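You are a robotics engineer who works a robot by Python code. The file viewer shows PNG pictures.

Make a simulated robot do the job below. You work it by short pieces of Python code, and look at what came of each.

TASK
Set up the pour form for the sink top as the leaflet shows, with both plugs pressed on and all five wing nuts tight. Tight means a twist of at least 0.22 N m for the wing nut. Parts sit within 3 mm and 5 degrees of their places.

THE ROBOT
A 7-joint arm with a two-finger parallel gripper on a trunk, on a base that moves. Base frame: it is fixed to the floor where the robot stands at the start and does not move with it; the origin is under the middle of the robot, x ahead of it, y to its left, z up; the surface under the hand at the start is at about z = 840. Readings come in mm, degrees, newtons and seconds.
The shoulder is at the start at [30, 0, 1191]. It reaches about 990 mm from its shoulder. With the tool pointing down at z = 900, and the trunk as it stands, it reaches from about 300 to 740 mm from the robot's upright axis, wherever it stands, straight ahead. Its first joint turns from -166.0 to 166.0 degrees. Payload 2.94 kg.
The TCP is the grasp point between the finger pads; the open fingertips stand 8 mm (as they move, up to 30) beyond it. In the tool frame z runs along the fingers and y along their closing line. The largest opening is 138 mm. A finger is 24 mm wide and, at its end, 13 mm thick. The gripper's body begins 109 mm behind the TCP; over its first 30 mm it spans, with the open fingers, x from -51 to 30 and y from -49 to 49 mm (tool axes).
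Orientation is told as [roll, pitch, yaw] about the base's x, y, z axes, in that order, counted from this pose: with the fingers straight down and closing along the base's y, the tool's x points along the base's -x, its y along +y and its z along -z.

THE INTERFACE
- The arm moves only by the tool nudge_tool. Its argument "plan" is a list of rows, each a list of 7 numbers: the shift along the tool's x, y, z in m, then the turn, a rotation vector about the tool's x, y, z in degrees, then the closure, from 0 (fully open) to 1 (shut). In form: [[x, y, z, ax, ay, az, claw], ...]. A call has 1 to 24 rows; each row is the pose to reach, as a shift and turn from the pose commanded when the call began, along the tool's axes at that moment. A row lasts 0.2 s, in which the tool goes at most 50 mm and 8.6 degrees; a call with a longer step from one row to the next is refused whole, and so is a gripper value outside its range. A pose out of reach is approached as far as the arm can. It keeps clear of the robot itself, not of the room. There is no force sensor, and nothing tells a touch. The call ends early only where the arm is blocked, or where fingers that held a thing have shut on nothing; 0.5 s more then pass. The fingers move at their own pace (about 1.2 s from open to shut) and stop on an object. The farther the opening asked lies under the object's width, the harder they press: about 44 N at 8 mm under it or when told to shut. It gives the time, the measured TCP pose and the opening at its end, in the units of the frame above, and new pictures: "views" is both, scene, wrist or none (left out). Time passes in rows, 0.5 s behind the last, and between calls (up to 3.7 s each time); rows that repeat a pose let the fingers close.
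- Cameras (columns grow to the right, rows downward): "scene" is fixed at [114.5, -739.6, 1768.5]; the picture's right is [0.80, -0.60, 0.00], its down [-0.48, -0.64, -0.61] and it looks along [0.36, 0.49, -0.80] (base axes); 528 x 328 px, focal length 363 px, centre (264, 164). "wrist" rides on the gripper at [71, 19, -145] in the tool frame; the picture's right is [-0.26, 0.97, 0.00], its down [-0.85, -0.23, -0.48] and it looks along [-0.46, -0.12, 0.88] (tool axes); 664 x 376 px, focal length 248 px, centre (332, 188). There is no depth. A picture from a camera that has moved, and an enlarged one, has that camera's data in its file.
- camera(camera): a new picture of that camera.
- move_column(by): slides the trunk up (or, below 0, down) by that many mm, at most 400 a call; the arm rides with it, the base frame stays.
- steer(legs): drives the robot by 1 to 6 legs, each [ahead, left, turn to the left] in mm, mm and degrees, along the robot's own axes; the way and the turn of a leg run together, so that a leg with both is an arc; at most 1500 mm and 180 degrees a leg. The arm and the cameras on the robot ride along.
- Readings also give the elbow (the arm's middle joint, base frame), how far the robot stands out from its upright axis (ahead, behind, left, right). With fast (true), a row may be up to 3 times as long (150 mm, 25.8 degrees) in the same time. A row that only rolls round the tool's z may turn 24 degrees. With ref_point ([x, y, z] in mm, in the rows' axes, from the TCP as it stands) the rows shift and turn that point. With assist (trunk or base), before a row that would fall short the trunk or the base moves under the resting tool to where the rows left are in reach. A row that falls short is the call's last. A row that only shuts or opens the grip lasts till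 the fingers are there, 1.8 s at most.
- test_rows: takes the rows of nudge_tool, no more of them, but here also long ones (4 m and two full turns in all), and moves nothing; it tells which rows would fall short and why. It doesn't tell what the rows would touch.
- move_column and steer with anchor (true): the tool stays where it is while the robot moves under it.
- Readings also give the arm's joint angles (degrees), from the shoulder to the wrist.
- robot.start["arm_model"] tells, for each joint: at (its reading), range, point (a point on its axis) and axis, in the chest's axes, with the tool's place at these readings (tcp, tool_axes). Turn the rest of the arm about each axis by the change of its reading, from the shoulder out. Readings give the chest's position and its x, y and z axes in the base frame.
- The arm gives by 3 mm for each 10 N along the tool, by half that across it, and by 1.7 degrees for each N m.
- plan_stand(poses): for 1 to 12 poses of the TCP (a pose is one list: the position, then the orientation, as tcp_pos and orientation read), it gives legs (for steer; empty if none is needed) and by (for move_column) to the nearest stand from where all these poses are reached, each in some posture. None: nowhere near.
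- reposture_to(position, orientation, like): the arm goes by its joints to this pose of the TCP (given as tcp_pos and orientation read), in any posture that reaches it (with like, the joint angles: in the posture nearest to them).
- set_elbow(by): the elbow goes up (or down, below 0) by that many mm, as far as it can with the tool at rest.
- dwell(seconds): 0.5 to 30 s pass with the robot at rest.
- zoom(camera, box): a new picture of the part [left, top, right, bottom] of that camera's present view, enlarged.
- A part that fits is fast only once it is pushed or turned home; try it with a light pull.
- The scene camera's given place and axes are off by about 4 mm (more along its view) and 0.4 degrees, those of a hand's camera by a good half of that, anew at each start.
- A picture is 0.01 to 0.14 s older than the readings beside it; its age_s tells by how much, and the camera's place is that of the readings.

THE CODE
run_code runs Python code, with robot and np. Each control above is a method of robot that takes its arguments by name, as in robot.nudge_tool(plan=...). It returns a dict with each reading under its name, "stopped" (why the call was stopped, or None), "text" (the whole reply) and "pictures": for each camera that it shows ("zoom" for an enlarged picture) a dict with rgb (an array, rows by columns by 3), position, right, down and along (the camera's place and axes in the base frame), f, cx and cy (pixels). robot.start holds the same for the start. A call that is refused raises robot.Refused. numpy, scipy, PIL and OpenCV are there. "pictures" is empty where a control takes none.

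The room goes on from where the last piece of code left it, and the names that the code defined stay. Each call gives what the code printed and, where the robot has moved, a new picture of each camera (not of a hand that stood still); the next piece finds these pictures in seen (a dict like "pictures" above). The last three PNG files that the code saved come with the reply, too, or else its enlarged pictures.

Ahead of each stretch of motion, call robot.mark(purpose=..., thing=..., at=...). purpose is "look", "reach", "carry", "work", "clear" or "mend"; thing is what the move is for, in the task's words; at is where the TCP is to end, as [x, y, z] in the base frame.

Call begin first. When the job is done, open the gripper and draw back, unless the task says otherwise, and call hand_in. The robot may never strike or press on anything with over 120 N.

Request:
begin()

```text
The code runs in /workdir/runs/start0.
t: 0.0
tcp_pos: [415.5, -120.5, 1221.5]
orientation: [-0.1, -0.1, -0.1]
grip_width: 138.2
joint angles: [-32.4, 5.6, -53.2, 101.0, 4.6, 75.6, -21.9]
elbow: [97.1, 6.4, 1548.5]
trunk travel left (down, up): [-411.0, 43.0]
robot x, y, heading: [-2.1, 2.1, 0.1]
stands out: [466.0, 283.0, 283.0, 283.0]
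chest position: [-0.4, 0.2, 1191.0]
chest axes: [[1.0, 0.0, 0.0], [0.0, 1.0, 0.0], [0.0, 0.0, 1.0]]
at 0 s; pictures: scene, wrist
```

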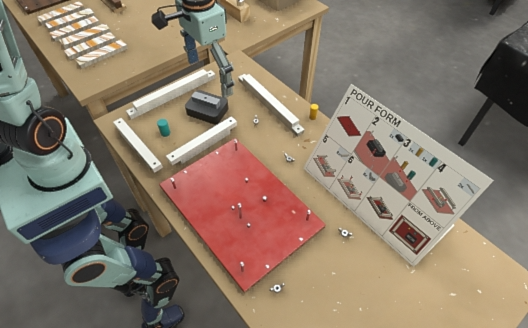

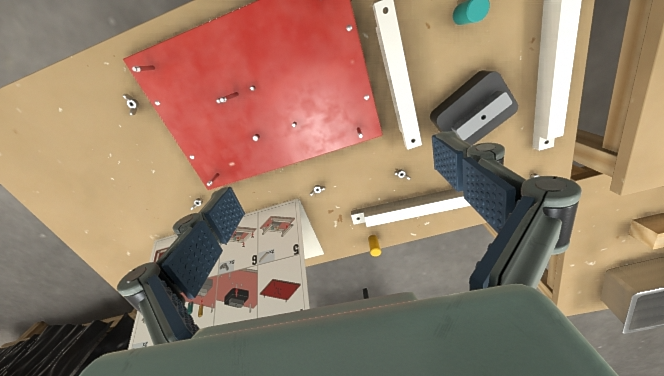

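```python
print(robot.start.keys())
print(robot.start['text'])
print(robot.start['arm_model'])
for k,p in robot.start['pictures'].items():
    print(k,{a:b for a,b in p.items() if a!='rgb'})
r=robot.zoom(camera='scene',box=[300,75,500,275])
print(r['text'])
print({a:b for a,b in r['pictures']['zoom'].items() if a!='rgb'}, r['pictures']['zoom']['rgb'].shape)
```

```text
dict_keys(['stopped', 'text', 't', 'tcp_pos', 'orientation', 'grip_width', 'joint angles', 'elbow', 'trunk travel left (down, up)', 'robot x, y, heading', 'stands out', 'chest position', 'chest axes', 'pictures', 'arm_model'])
t: 0.0
tcp_pos: [415.5, -120.5, 1221.5]
orientation: [-0.1, -0.1, -0.1]
grip_width: 138.2
joint angles: [-32.4, 5.6, -53.2, 101.0, 4.6, 75.6, -21.9]
elbow: [97.1, 6.4, 1548.5]
trunk travel left (down, up): [-411.0, 43.0]
robot x, y, heading: [-2.1, 2.1, 0.1]
stands out: [466.0, 283.0, 283.0, 283.0]
chest position: [-0.4, 0.2, 1191.0]
chest axes: [[1.0, 0.0, 0.0], [0.0, 1.0, 0.0], [0.0, 0.0, 1.0]]
{'at': [-32.38, 5.62, -53.25, 101.02, 4.64, 75.61, -21.89], 'range': [[-164.0, 164.0], [-84.0, 118.0], [-147.0, 147.0], [2.0, 147.0], [-164.0, 164.0], [-115.0, 115.0], [-172.0, 172.0]], 'point': [[30.0, 0.0, -140.0], [30.0, 0.0, 0.0], [38.9, 5.7, 107.5], [91.6, 6.6, 356.3], [201.2, -34.4, 361.6], [415.2, -120.4, 302.6], [415.2, -120.4, 232.6]], 'axis': [[0.0, 0.0, -1.0], [-0.5356, 0.8445, 0.0], [0.0826, 0.0524, 0.9952], [0.3529, 0.9324, -0.0784], [0.899, -0.3611, -0.2476], [0.3728, 0.9279, 0.0], [0.0009, -0.0004, -1.0]], 'slides': [False, False, False, False, False, False, False], 'tcp': [415.4, -120.5, 30.6], 'tool_axes': [[-1.0, -0.0001, -0.0009], [-0.0001, 1.0, -0.0004], [0.0009, -0.0004, -1.0]]}
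scene {'position': array([ 114.5, -739.6, 1768.5]), 'right': array([ 0.8006, -0.5992,  0.    ]), 'down': array([-0.4766, -0.6368, -0.6061]), 'along': array([ 0.3632,  0.4852, -0.7954]), 'f': 363.1, 'cx': 264.0, 'cy': 164.0, 'age_s': 0.026}
wrist {'position': array([ 342.4, -100. , 1365.1]), 'right': array([ 2.605e-01,  9.655e-01, -2.000e-04]), 'down': array([ 0.8485, -0.2288,  0.4772]), 'along': array([ 0.4608, -0.1245, -0.8787]), 'f': 248.1, 'cx': 332.0, 'cy': 188.0, 'age_s': 0.039}
1.64 times; it has an f, cx and cy of its own
{'position': array([ 114.5, -739.6, 1768.5]), 'right': array([ 0.8006, -0.5992,  0.    ]), 'down': array([-0.4766, -0.6368, -0.6061]), 'along': array([ 0.3632,  0.4852, -0.7954]), 'f': 595.5, 'cx': 95.0, 'cy': 146.0, 'age_s': 0.026} (328, 528, 3)
at 0 s; pictures: 002_zoom.png
```

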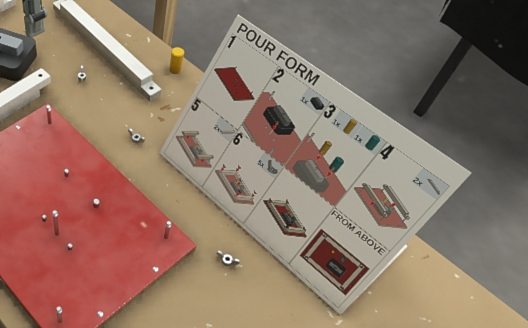

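```python
import cv2
from PIL import Image
def mosaic(cam, box, k=6):
    # enlarged mosaic of region box with factor k
    W,H=(528,328) if cam=='scene' else (664,376)
    base=robot.camera(camera=cam)['pictures'][cam]
    l,t,r_,b=box
    w=W/k; h=H/k
    out=np.zeros((int((b-t)*k),int((r_-l)*k),3),np.uint8)
    nx=int(np.ceil((r_-l)/(w-2))); ny=int(np.ceil((b-t)/(h-2)))
    f=base['f']*k; cx=(base['cx']-l)*k; cy=(base['cy']-t)*k
    for j in range(ny):
        for i in range(nx):
            x0=min(l+i*(w-2),W-w); y0=min(t+j*(h-2),H-h)
            z=robot.zoom(camera=cam,box=[x0,y0,x0+w,y0+h])['pictures']['zoom']
            s=f/z['f']
            M=np.array([[s,0,cx-s*z['cx']+0.5*(s-1)],[0,s,cy-s*z['cy']+0.5*(s-1)]])
            im=cv2.warpAffine(z['rgb'],M,(out.shape[1],out.shape[0]),flags=cv2.INTER_LINEAR)
            m=cv2.warpAffine(np.full(z['rgb'].shape[:2],255,np.uint8),M,(out.shape[1],out.shape[0]),flags=cv2.INTER_LINEAR)==255
            out[m]=im[m]
    d={a:base[a] for a in ('position','right','down','along')}
    d.update(rgb=out,f=f,cx=cx,cy=cy)
    return d
def save(im,name):
    Image.fromarray(im['rgb'] if isinstance(im,dict) else im).save(name)
z=robot.zoom(camera='scene',box=[300,75,388,130])
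print(z['text'],{a:b for a,b in z['pictures']['zoom'].items() if a!='rgb'})
leaf=mosaic('scene',[295,75,500,275])
save(leaf,'leaf.png')
```

```text
5.96 times; it has an f, cx and cy of its own {'position': array([ 114.5, -739.6, 1768.5]), 'right': array([ 0.8006, -0.5992,  0.    ]), 'down': array([-0.4766, -0.6368, -0.6061]), 'along': array([ 0.3632,  0.4852, -0.7954]), 'f': 2165.6, 'cx': -213.1, 'cy': 530.8, 'age_s': 0.026}
at 0 s; pictures: leaf.png
```

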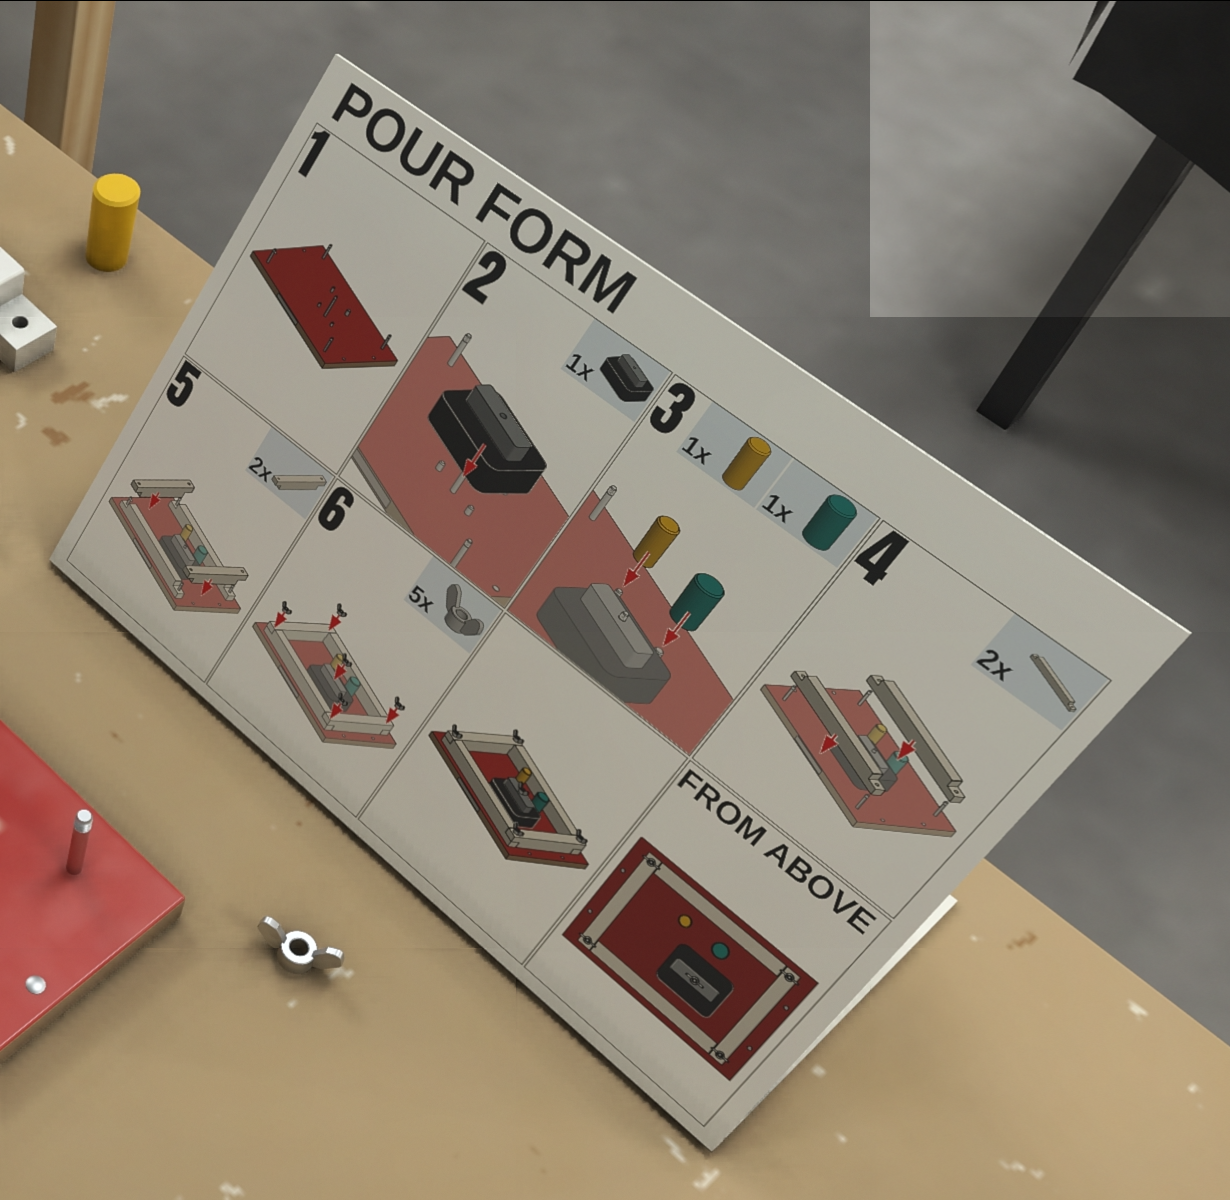

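```python
src=np.float32([[337,55],[1190,633],[712,1150],[51,562]])
dst=np.float32([[0,0],[2000,0],[2000,1300],[0,1300]])
Hm=cv2.getPerspectiveTransform(src,dst)
save(cv2.warpPerspective(leaf['rgb'],Hm,(2000,1300),flags=cv2.INTER_CUBIC),'leafr.png')
S1=mosaic('scene',[105,55,330,180])
save(S1,'s1.png')
S2=mosaic('scene',[150,130,365,305])
save(S2,'s2.png')
```

```text
at 0 s; pictures: leafr.png, s1.png, s2.png
```

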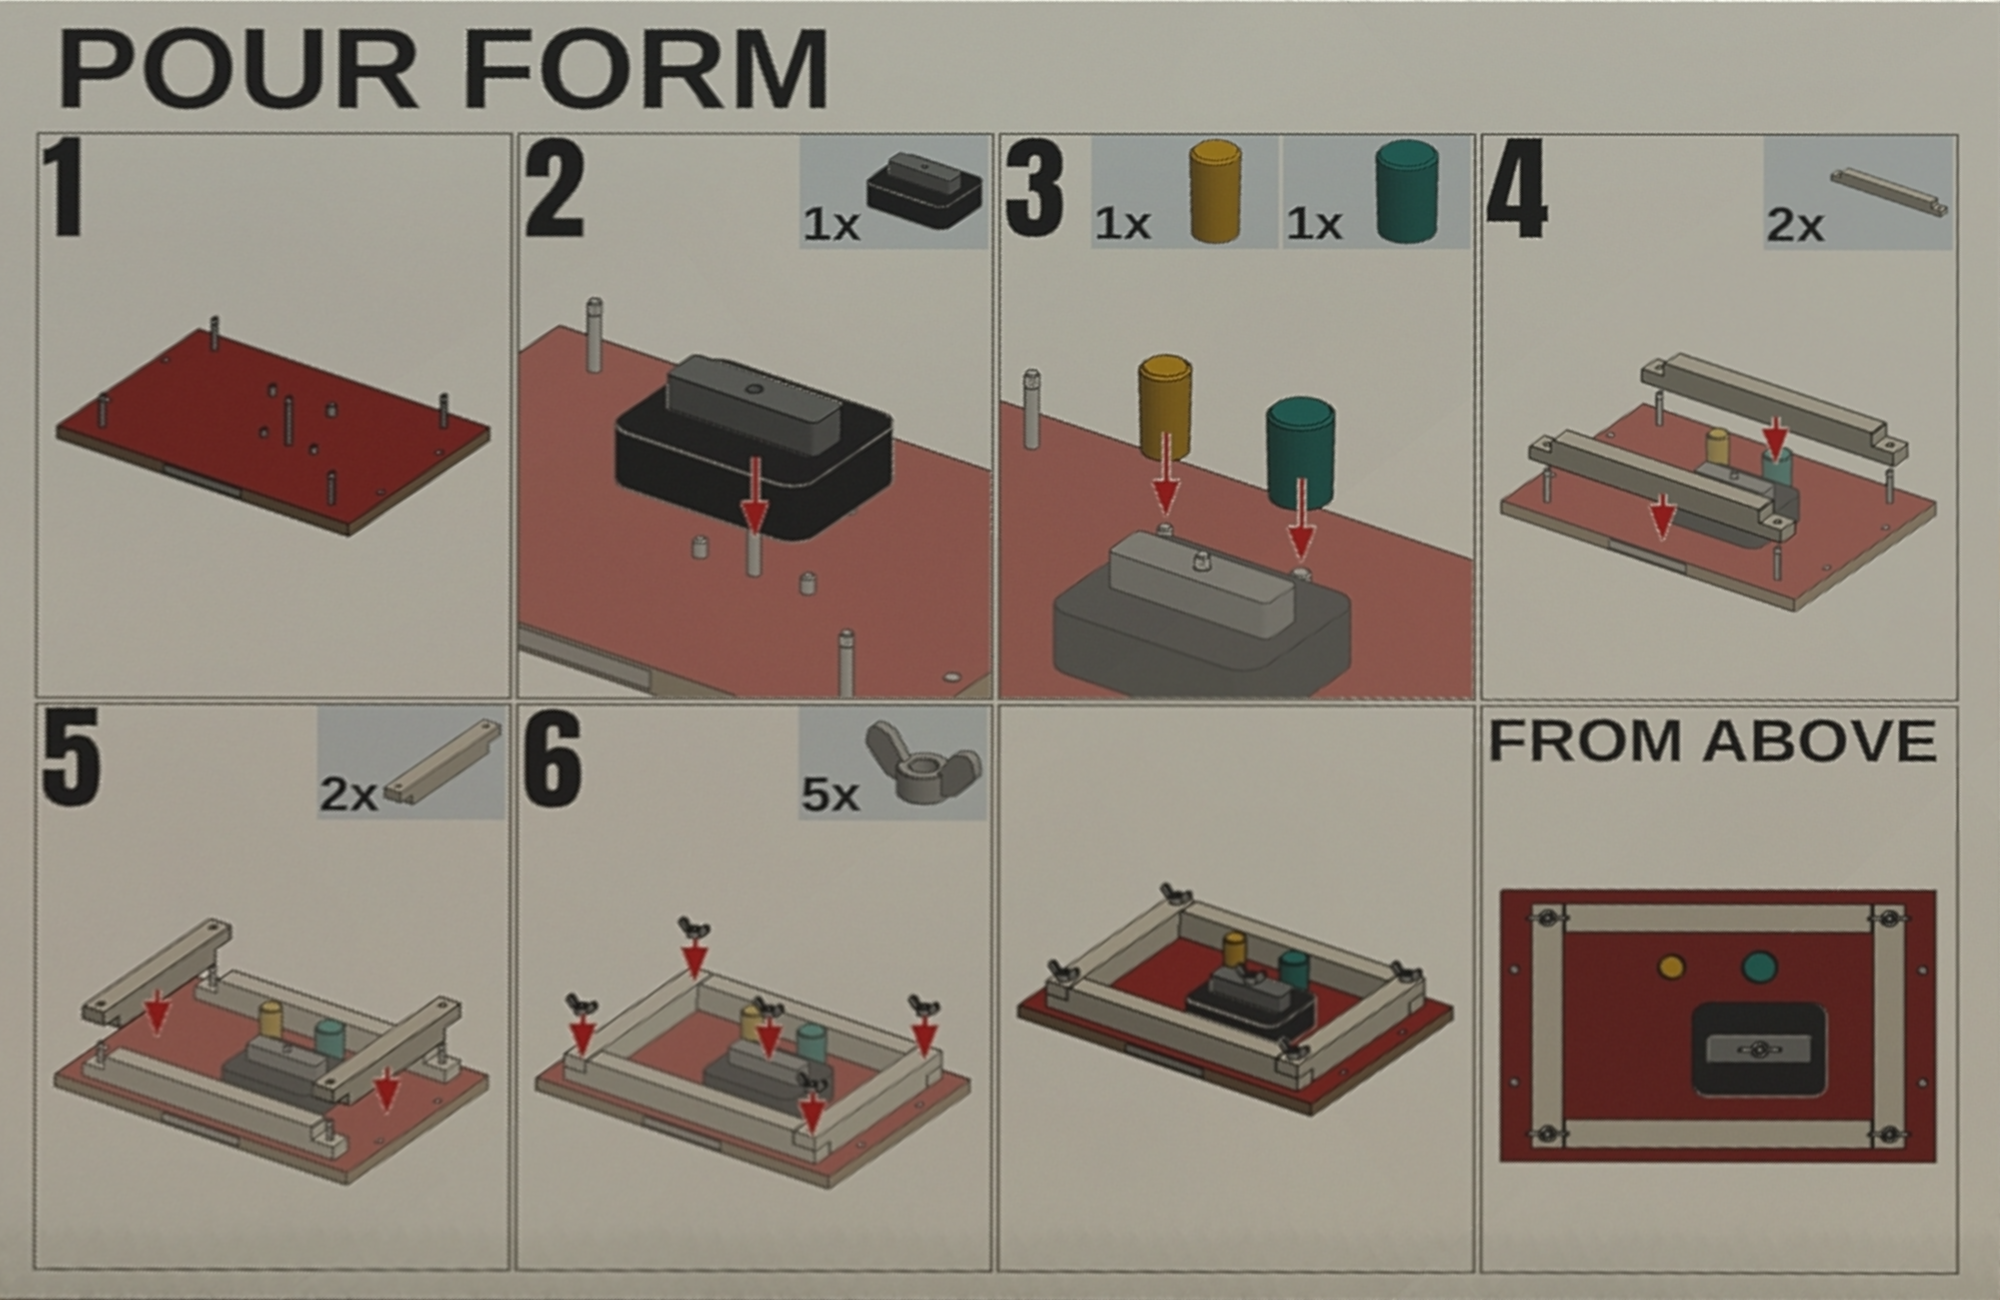

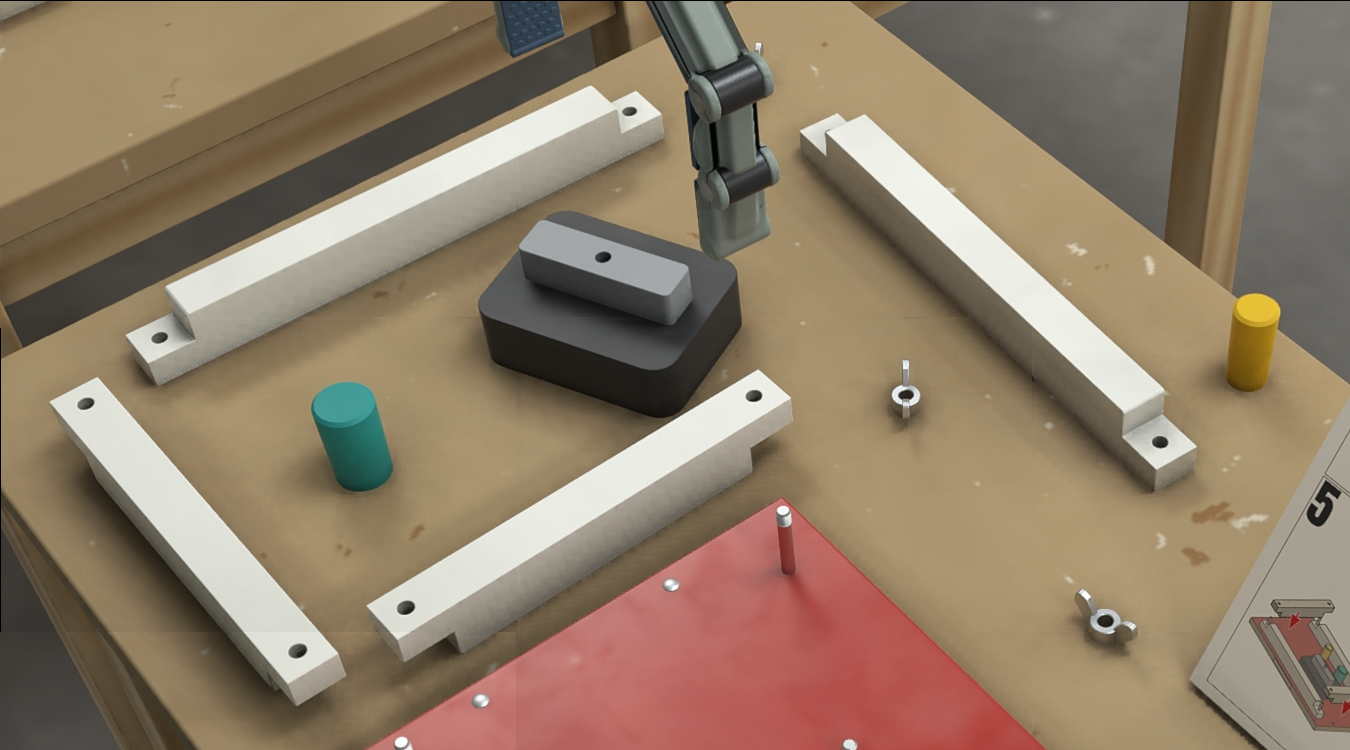

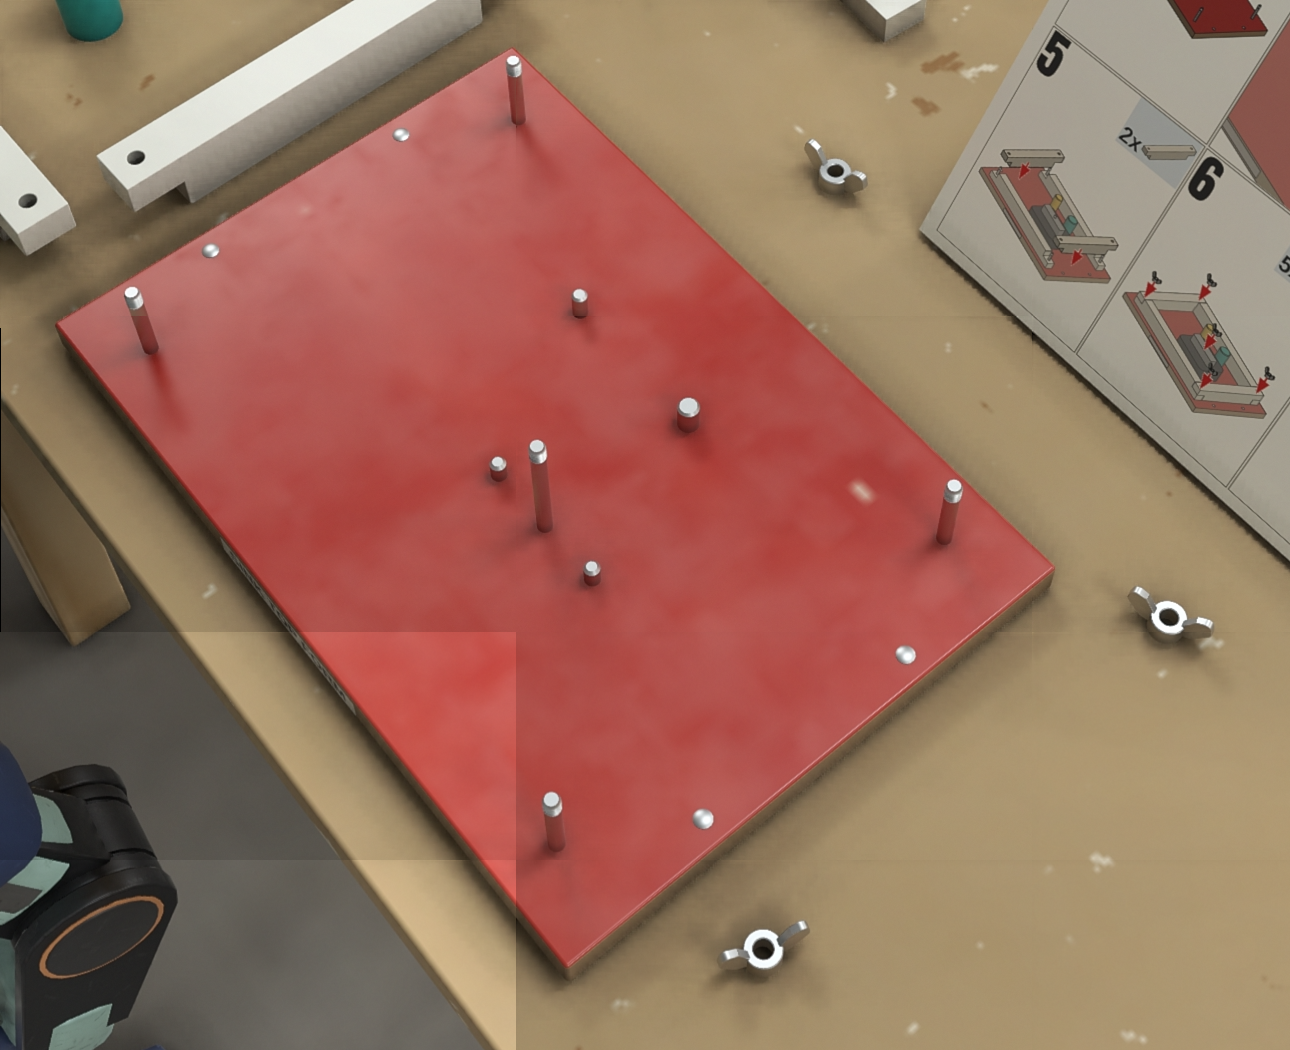

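```python
W1=mosaic('wrist',[110,0,390,220],k=6)
save(W1,'w1.png')
W2=mosaic('wrist',[340,0,600,265],k=6)
save(W2,'w2.png')
print({a:b for a,b in W1.items() if a!='rgb'})
```

```text
{'position': array([ 342.4, -100. , 1365.1]), 'right': array([ 2.605e-01,  9.655e-01, -2.000e-04]), 'down': array([ 0.8485, -0.2288,  0.4772]), 'along': array([ 0.4608, -0.1245, -0.8787]), 'f': 1488.6, 'cx': 1332.0, 'cy': 1128.0}
at 0 s; pictures: w1.png, w2.png
```

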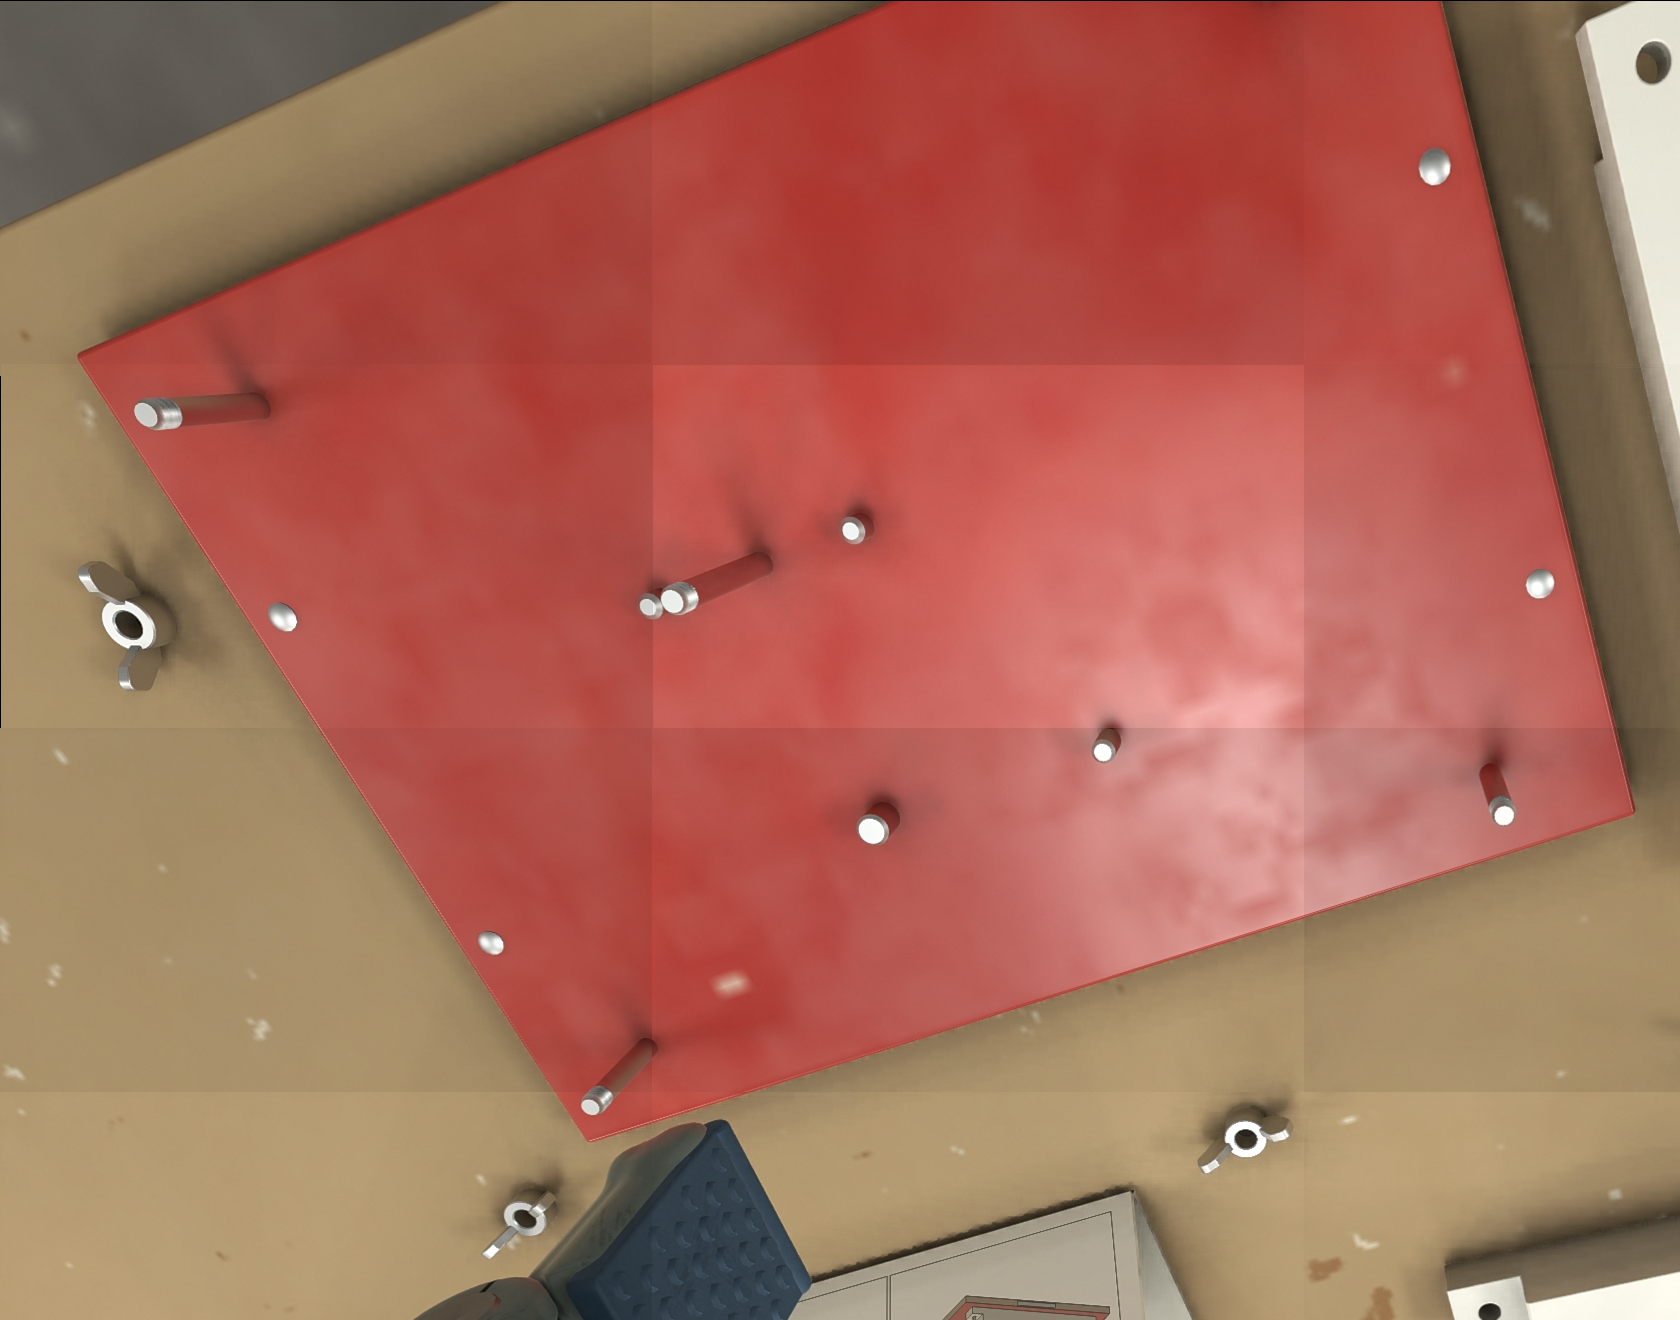

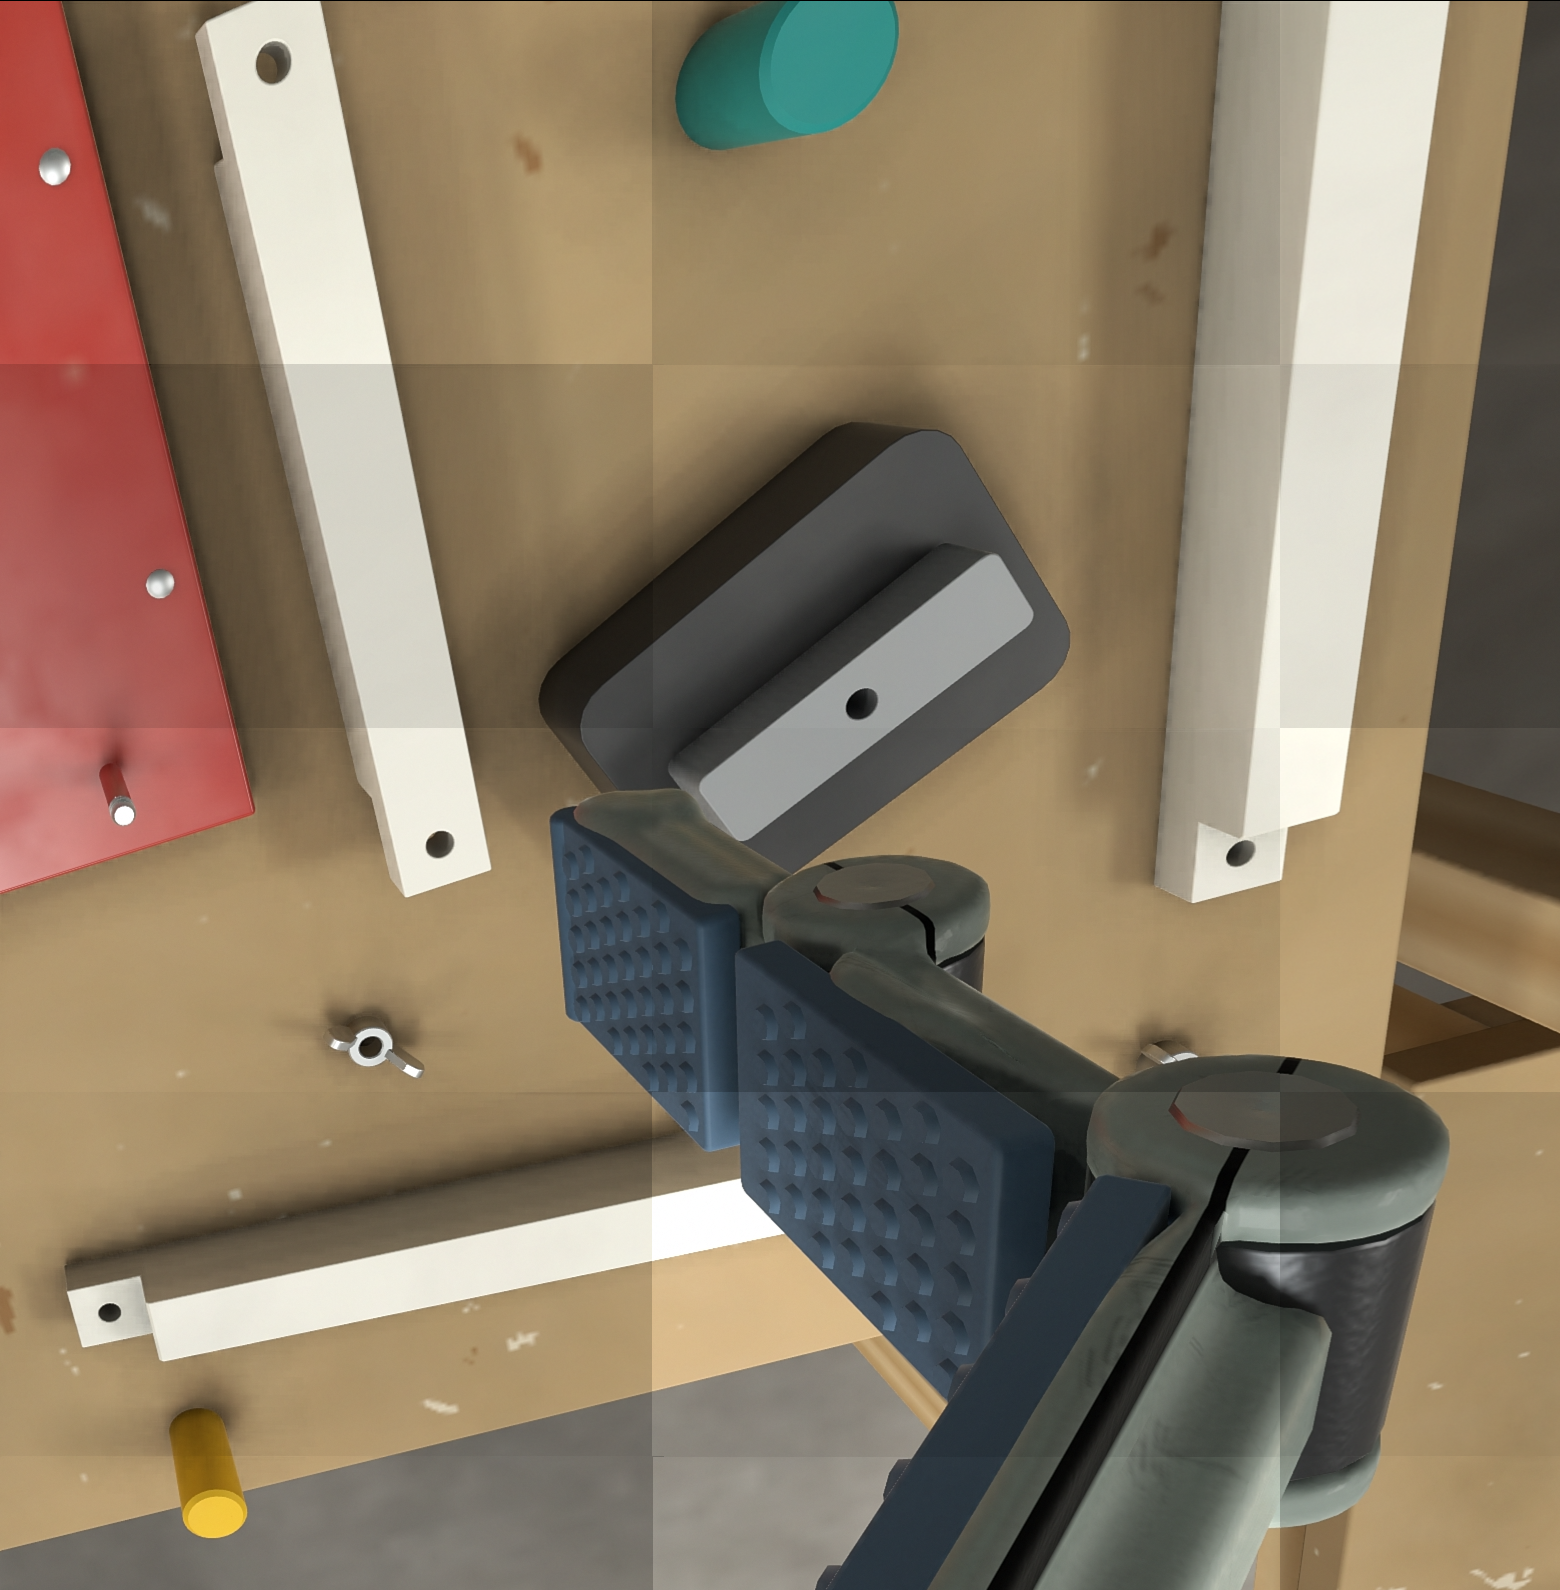

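```python
from scipy.spatial.transform import Rotation as Rot
from scipy.optimize import least_squares
np.set_printoptions(precision=2,suppress=True,linewidth=160)
def ray(c,uv):
    d=c['along']+c['right']*(uv[0]+0.5-c['cx'])/c['f']+c['down']*(uv[1]+0.5-c['cy'])/c['f']
    return np.array(c['position'],float),d/np.linalg.norm(d)
def proj(c,P):
    d=np.array(P,float)-c['position']; z=d@c['along']
    return np.stack([c['f']*(d@c['right'])/z+c['cx']-0.5,c['f']*(d@c['down'])/z+c['cy']-0.5],-1)
def onz(c,uv,z):
    o,d=ray(c,uv); return o+d*(z-o[2])/d[2]
def tri(obs):
    A=np.zeros((3,3));b=np.zeros(3);R=[]
    for c,uv in obs:
        o,d=ray(c,uv);M=np.eye(3)-np.outer(d,d);A+=M;b+=M@o;R.append((o,M))
    P=np.linalg.solve(A,b)
    return P,max(np.linalg.norm(M@(P-o)) for o,M in R)
IM={'S1':S1,'S2':S2,'W1':W1,'W2':W2}
OBS={
'stFL':[('S2',(513.5,61)),('W1',(1504,815))],
'stFR':[('S2',(954,485.5)),('W1',(590,1107))],
'stNR':[('S2',(551.5,799.5)),('W1',(146,414))],
'stC':[('S2',(536.5,446)),('W1',(672,601))],
'pinY':[('S2',(579.5,295)),('W1',(1102.5,752))],
'pinT':[('S2',(688,405.5)),('W1',(872,830))],
'locL':[('S2',(497.5,462)),('W1',(851,531))],
'locR':[('S2',(591.5,566.5)),('W1',(648,606))],
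'scr1':[('S2',(401,134.5)),('W1',(1540,583.5))],
'scr2':[('S2',(210.5,250.5)),('W1',(1434.5,166))],
'scr3':[('S2',(905.5,654.5)),('W1',(491,942.5))],
'scr4':[('S2',(703,818.5)),('W1',(283,616.5))],
'bFL':[('S2',(513,48)),('W1',(1634,812))],
'bFR':[('S2',(1054,568)),('W1',(588,1141))],
'bNR':[('S2',(568,966)),('W1',(78,356))],
'nutA':[('S2',(763,948)),('W1',(128,624))],
'nutB':[('S2',(1169,617)),('W1',(525,1218))],
'nutC':[('S2',(835.5,170.5)),('W1',(1245.5,1139))],
'nutD':[('S1',(906,395)),('W2',(370.5,1047))],
'blk':[('S1',(603,257)),('W2',(861.5,703.5))],
'sA1':[('S1',(405.5,607.5)),('W2',(273,62.5))],
'sA2':[('S1',(753.5,396)),('W2',(440,844))],
'lA2':[('S1',(629.5,111)),('W2',(1240.5,853))],
'lB1':[('S1',(1160,442)),('W2',(109.5,1312))],
'yel':[('S1',(1257,308)),('W2',(215,1516))],
}
for k,v in OBS.items():
    P,e=tri([(IM[n],uv) for n,uv in v]); print(k,P,round(e,2))
```

```text
stFL [491.92 -83.62 904.03] 2.08
stFR [ 510.18 -414.57  903.36] 1.13
stNR [ 279.4  -426.9   903.73] 0.95
stC [ 362.5  -296.79  928.69] 1.28
pinY [ 446.28 -206.91  870.89] 1.63
pinT [ 450.91 -291.64  870.82] 1.52
locL [ 360.75 -260.63  867.49] 1.32
locR [ 364.59 -332.68  867.03] 1.31
scr1 [434.61 -55.01 857.53] 2.01
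scr2 [314.44 -62.25 859.17] 1.67
scr3 [ 456.87 -449.43  854.55] 1.09
scr4 [ 336.48 -455.74  854.83] 0.96
bFL [518.88 -37.56 854.01] 2.23
bFR [ 541.78 -457.08  852.85] 1.04
bNR [ 253.29 -472.3   853.76] 1.02
nutA [ 324.84 -513.36  846.14] 0.85
nutB [ 570.96 -505.51  844.85] 1.12
nutC [ 612.84 -208.28  845.71] 1.74
nutD [625.39  -8.14 845.32] 2.14
blk [517.65 141.91 902.46] 2.63
sA1 [308.09  -2.42 881.07] 1.53
sA2 [538.72  18.86 876.17] 2.2
lA2 [626.66 300.44 852.65] 2.99
lB1 [ 715.31 -131.39  853.39] 1.85
yel [ 804.88 -108.14  888.59] 1.67
at 0 s; pictures: none, as the robot has not moved
```

```python
S0=mosaic('scene',[0,0,330,328],k=3)
save(S0,'s0.png')
for n,uv,z in [('lA1',(159.5,337.5),857),('lA2',(629.5,111),857),('sB1',(85.5,403.5),878),('sB2',(297.5,651),878),('teal',(344,403),893),('lB far top a',(826,133),877),('lB far top b',(864,114),877),('lB near a',(1123,414),877),('lB near b',(1164,391),877),('nutE wing',(759,46),858)]:
    print(n,onz(S1,uv,z))
print('table edge',onz(S2,(0,400),838),onz(S2,(495,1045),838))
print(robot.plan_stand(poses=[[805,-108,890,0,0,0]])['text'])
print(robot.plan_stand(poses=[[737,33,880,0,0,80]])['text'])
print(robot.plan_stand(poses=[[571,-505,870,0,0,0]])['text'])
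print(robot.plan_stand(poses=[[740,300,870,0,0,0]])['text'])
import time
```

```text
lA1 [295.58 285.87 857.  ]
lA2 [627.64 296.94 857.  ]
sB1 [235.85 238.2  878.  ]
sB2 [251.97   7.08 878.  ]
teal [348.57 136.32 893.  ]
lB far top a [704.01 181.79 877.  ]
lB far top b [733.88 182.57 877.  ]
lB near a [ 699.09 -117.45  877.  ]
lB near b [ 729.07 -117.56  877.  ]
nutE wing [731.72 301.54 858.  ]
table edge [190.07 -65.59 838.  ] [ 213.78 -476.52  838.  ]
legs: [[1050.0, 0.0, 0.0]]
by: 0.0
legs: [[225.0, -75.0, 0.0], [0.0, 0.0, 15.0]]
by: -400.0
legs: [[75.0, -300.0, 0.0]]
by: 0.0
legs: [[1050.0, 0.0, 0.0]]
by: 0.0
at 0 s; pictures: scene, wrist, s0.png
```

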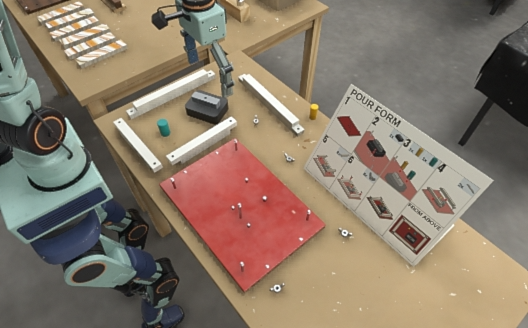

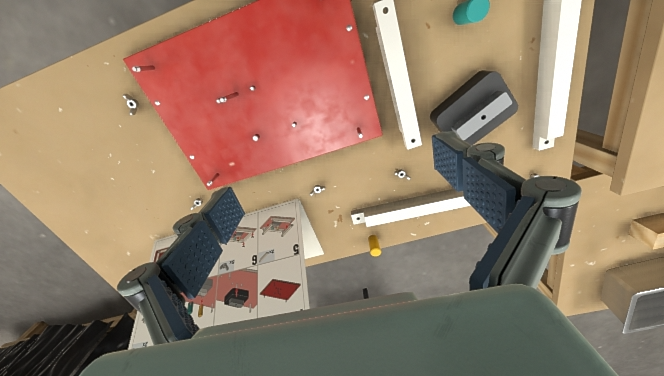

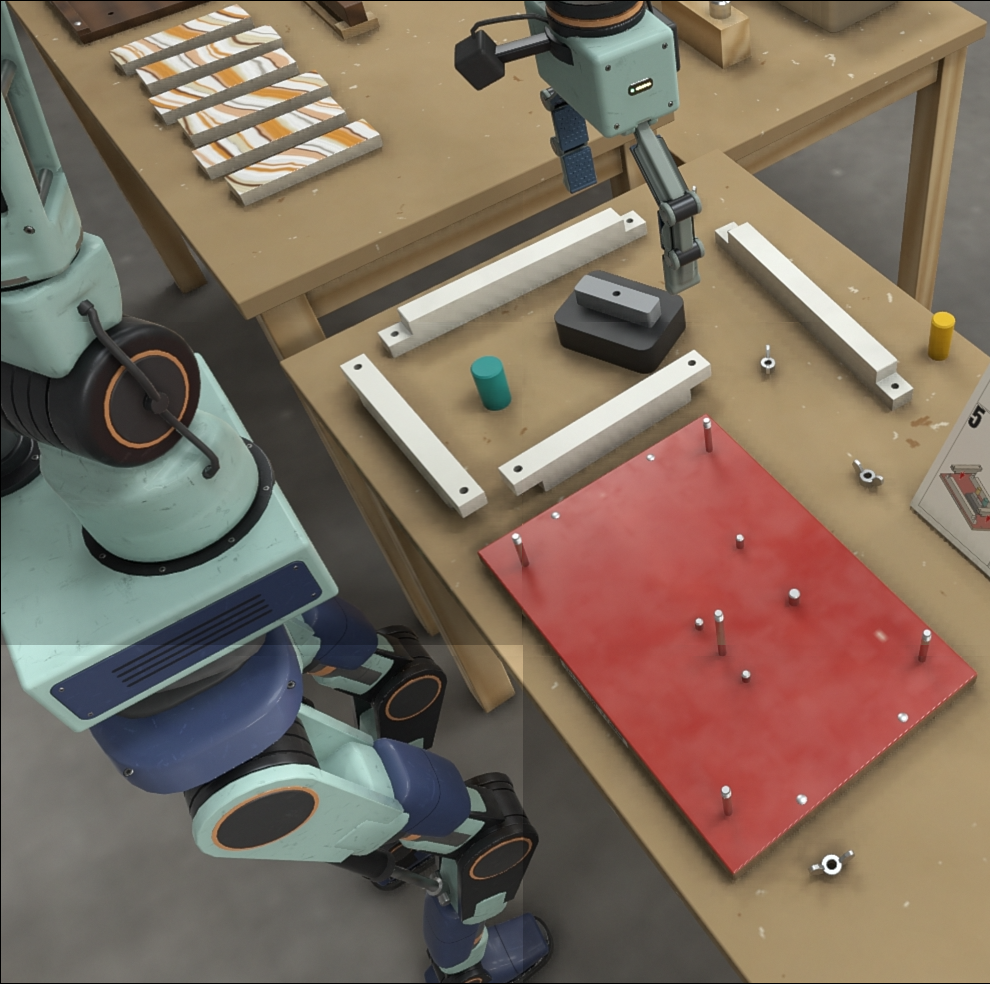

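```python
R0=np.diag([-1.,1,-1])
def ori2R(o): return Rot.from_euler('xyz',o,degrees=True).as_matrix()@R0
def R2ori(R): return Rot.from_matrix(R@R0).as_euler('xyz',degrees=True)
AM=robot.start['arm_model']
Q0=np.array(AM['at']);QR=np.array(AM['range'])
def fk(q):
    R=np.eye(3);t=np.zeros(3);pts=[]
    for i in range(7):
        a=np.array(AM['axis'][i]);a=a/np.linalg.norm(a);p=np.array(AM['point'][i])
        pts.append(R@p+t)
        Ri=Rot.from_rotvec(a*np.radians(q[i]-Q0[i])).as_matrix()
        t=R@(p-Ri@p)+t;R=R@Ri
    return R@np.array(AM['tcp'])+t,R@np.array(AM['tool_axes']).T,pts
def ik(p,R,q0,chest=(0,0,1191),hd=0,w=0.02):
    Rh=Rot.from_euler('z',hd,degrees=True).as_matrix()
    p=Rh.T@(np.array(p,float)-chest);R=Rh.T@R
    def f(q):
        pp,RR,_=fk(q)
        return np.r_[pp-p,300*Rot.from_matrix(RR@R.T).as_rotvec(),w*(q-q0)]
    s=least_squares(f,np.clip(q0,QR[:,0]+.1,QR[:,1]-.1),bounds=(QR[:,0],QR[:,1]))
    return s.x,np.linalg.norm(s.fun[:6])
CMD={'p':np.array([415.3,-120.4,1221.5]),'R':ori2R([0,0,0])}
def row(p,R,g,C=None):
    C=C or CMD
    return list(C['R'].T@(np.array(p,float)-C['p'])/1000)+list(np.degrees(Rot.from_matrix(C['R'].T@R).as_rotvec()))+[float(g)]
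def test(*poses):
    r=robot.test_rows(plan=[row(p,ori2R(o),0) for p,o in poses]);return r['text']
print(test(([517,142,900],[0,0,-61])))
print(test(([716,32,890],[0,0,-90])))
print(test(([716,32,890],[0,0,90])))
print(test(([805,-108,900],[0,0,0])))
print(test(([795,-108,900],[0,-15,-8])))
print(test(([795,-108,900],[0,-20,-8])))
print(test(([244,122,890],[0,0,-86])))
print(test(([244,122,890],[0,0,94])))
print(test(([261,-96,920],[0,0,0])))
print(test(([571,-505,870],[0,0,0])))
print(test(([720,290,870],[0,0,0])))
print(fk(np.zeros(7)))
```

```text
every row is in reach
every row is in reach
every row is in reach
would fall short: row 1 (row 1: the arm is stretched; short by 92.0 mm and 0.0 degrees; no clear posture reaches the last pose from here; it does with the base 200.0 mm ahead and 0.0 to the left; it does with the tool turned by [0.0, -30.0, 0.0] degrees about the base axes; with assist the robot looks for a place from which the rows are in reach)
every row is in reach
every row is in reach
would fall short: row 1 (row 1: joint 4 at its end (1 is at the shoulder); short by 101.0 mm and 19.0 degrees; the last pose is in reach with the trunk moved by -150.0 mm; with assist the robot looks for a place from which the rows are in reach)
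would fall short: row 1 (row 1: joint 4 at its end (1 is at the shoulder); short by 102.0 mm and 21.0 degrees; the last pose is in reach with the trunk moved by -150.0 mm; with assist the robot looks for a place from which the rows are in reach)
would fall short: row 1 (row 1: joint 4 at its end (1 is at the shoulder); short by 36.0 mm and 0.0 degrees; the last pose is in reach with the trunk moved by -100.0 mm; with assist the robot looks for a place from which the rows are in reach)
would fall short: row 1 (row 1: the arm is stretched; short by 37.0 mm and 0.0 degrees; no clear posture reaches the last pose from here; it does with the base 71.0 mm ahead and -71.0 to the left; it does with the tool turned by [-30.0, 0.0, 0.0] degrees about the base axes; with assist the robot looks for a place from which the rows are in reach)
would fall short: row 1 (row 1: the arm is stretched; short by 49.0 mm and 0.0 degrees; no clear posture reaches the last pose from here; it does with the base 100.0 mm ahead and 0.0 to the left; it does with the tool turned by [21.0, -21.0, 0.0] degrees about the base axes; with assist the robot looks for a place from which the rows are in reach)
(array([ 29.96,  -0.06, 982.11]), array([[ 1., -0., -0.],
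       [ 0.,  1., -0.],
       [ 0.,  0.,  1.]]), [array([  30.,    0., -140.]), array([30.,  0.,  0.]), array([ 29.99,   0.05, 108.02]), array([ 64.2 ,  -0.01, 360.03]), array([ 29.96,   0.02, 472.05]), array([ 29.97,  -0.02, 710.11]), array([ 30.03,  -0.02, 780.11])])
at 0 s; pictures: scene, wrist
```

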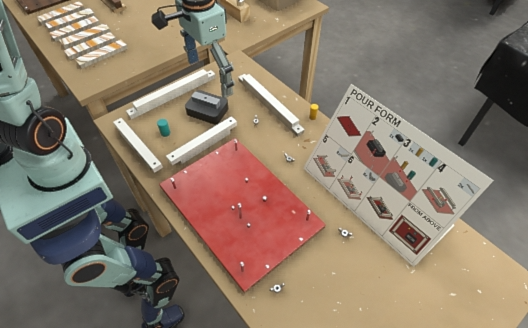

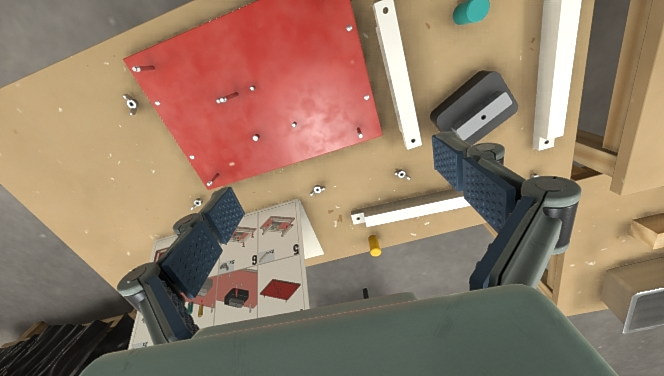

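```python
F0=mosaic('wrist',[140,120,530,310],k=5)
save(F0,'f0.png')
G0=mosaic('scene',[145,0,250,105],k=8)
save(G0,'g0.png')
```

```text
at 0 s; pictures: f0.png, g0.png
```

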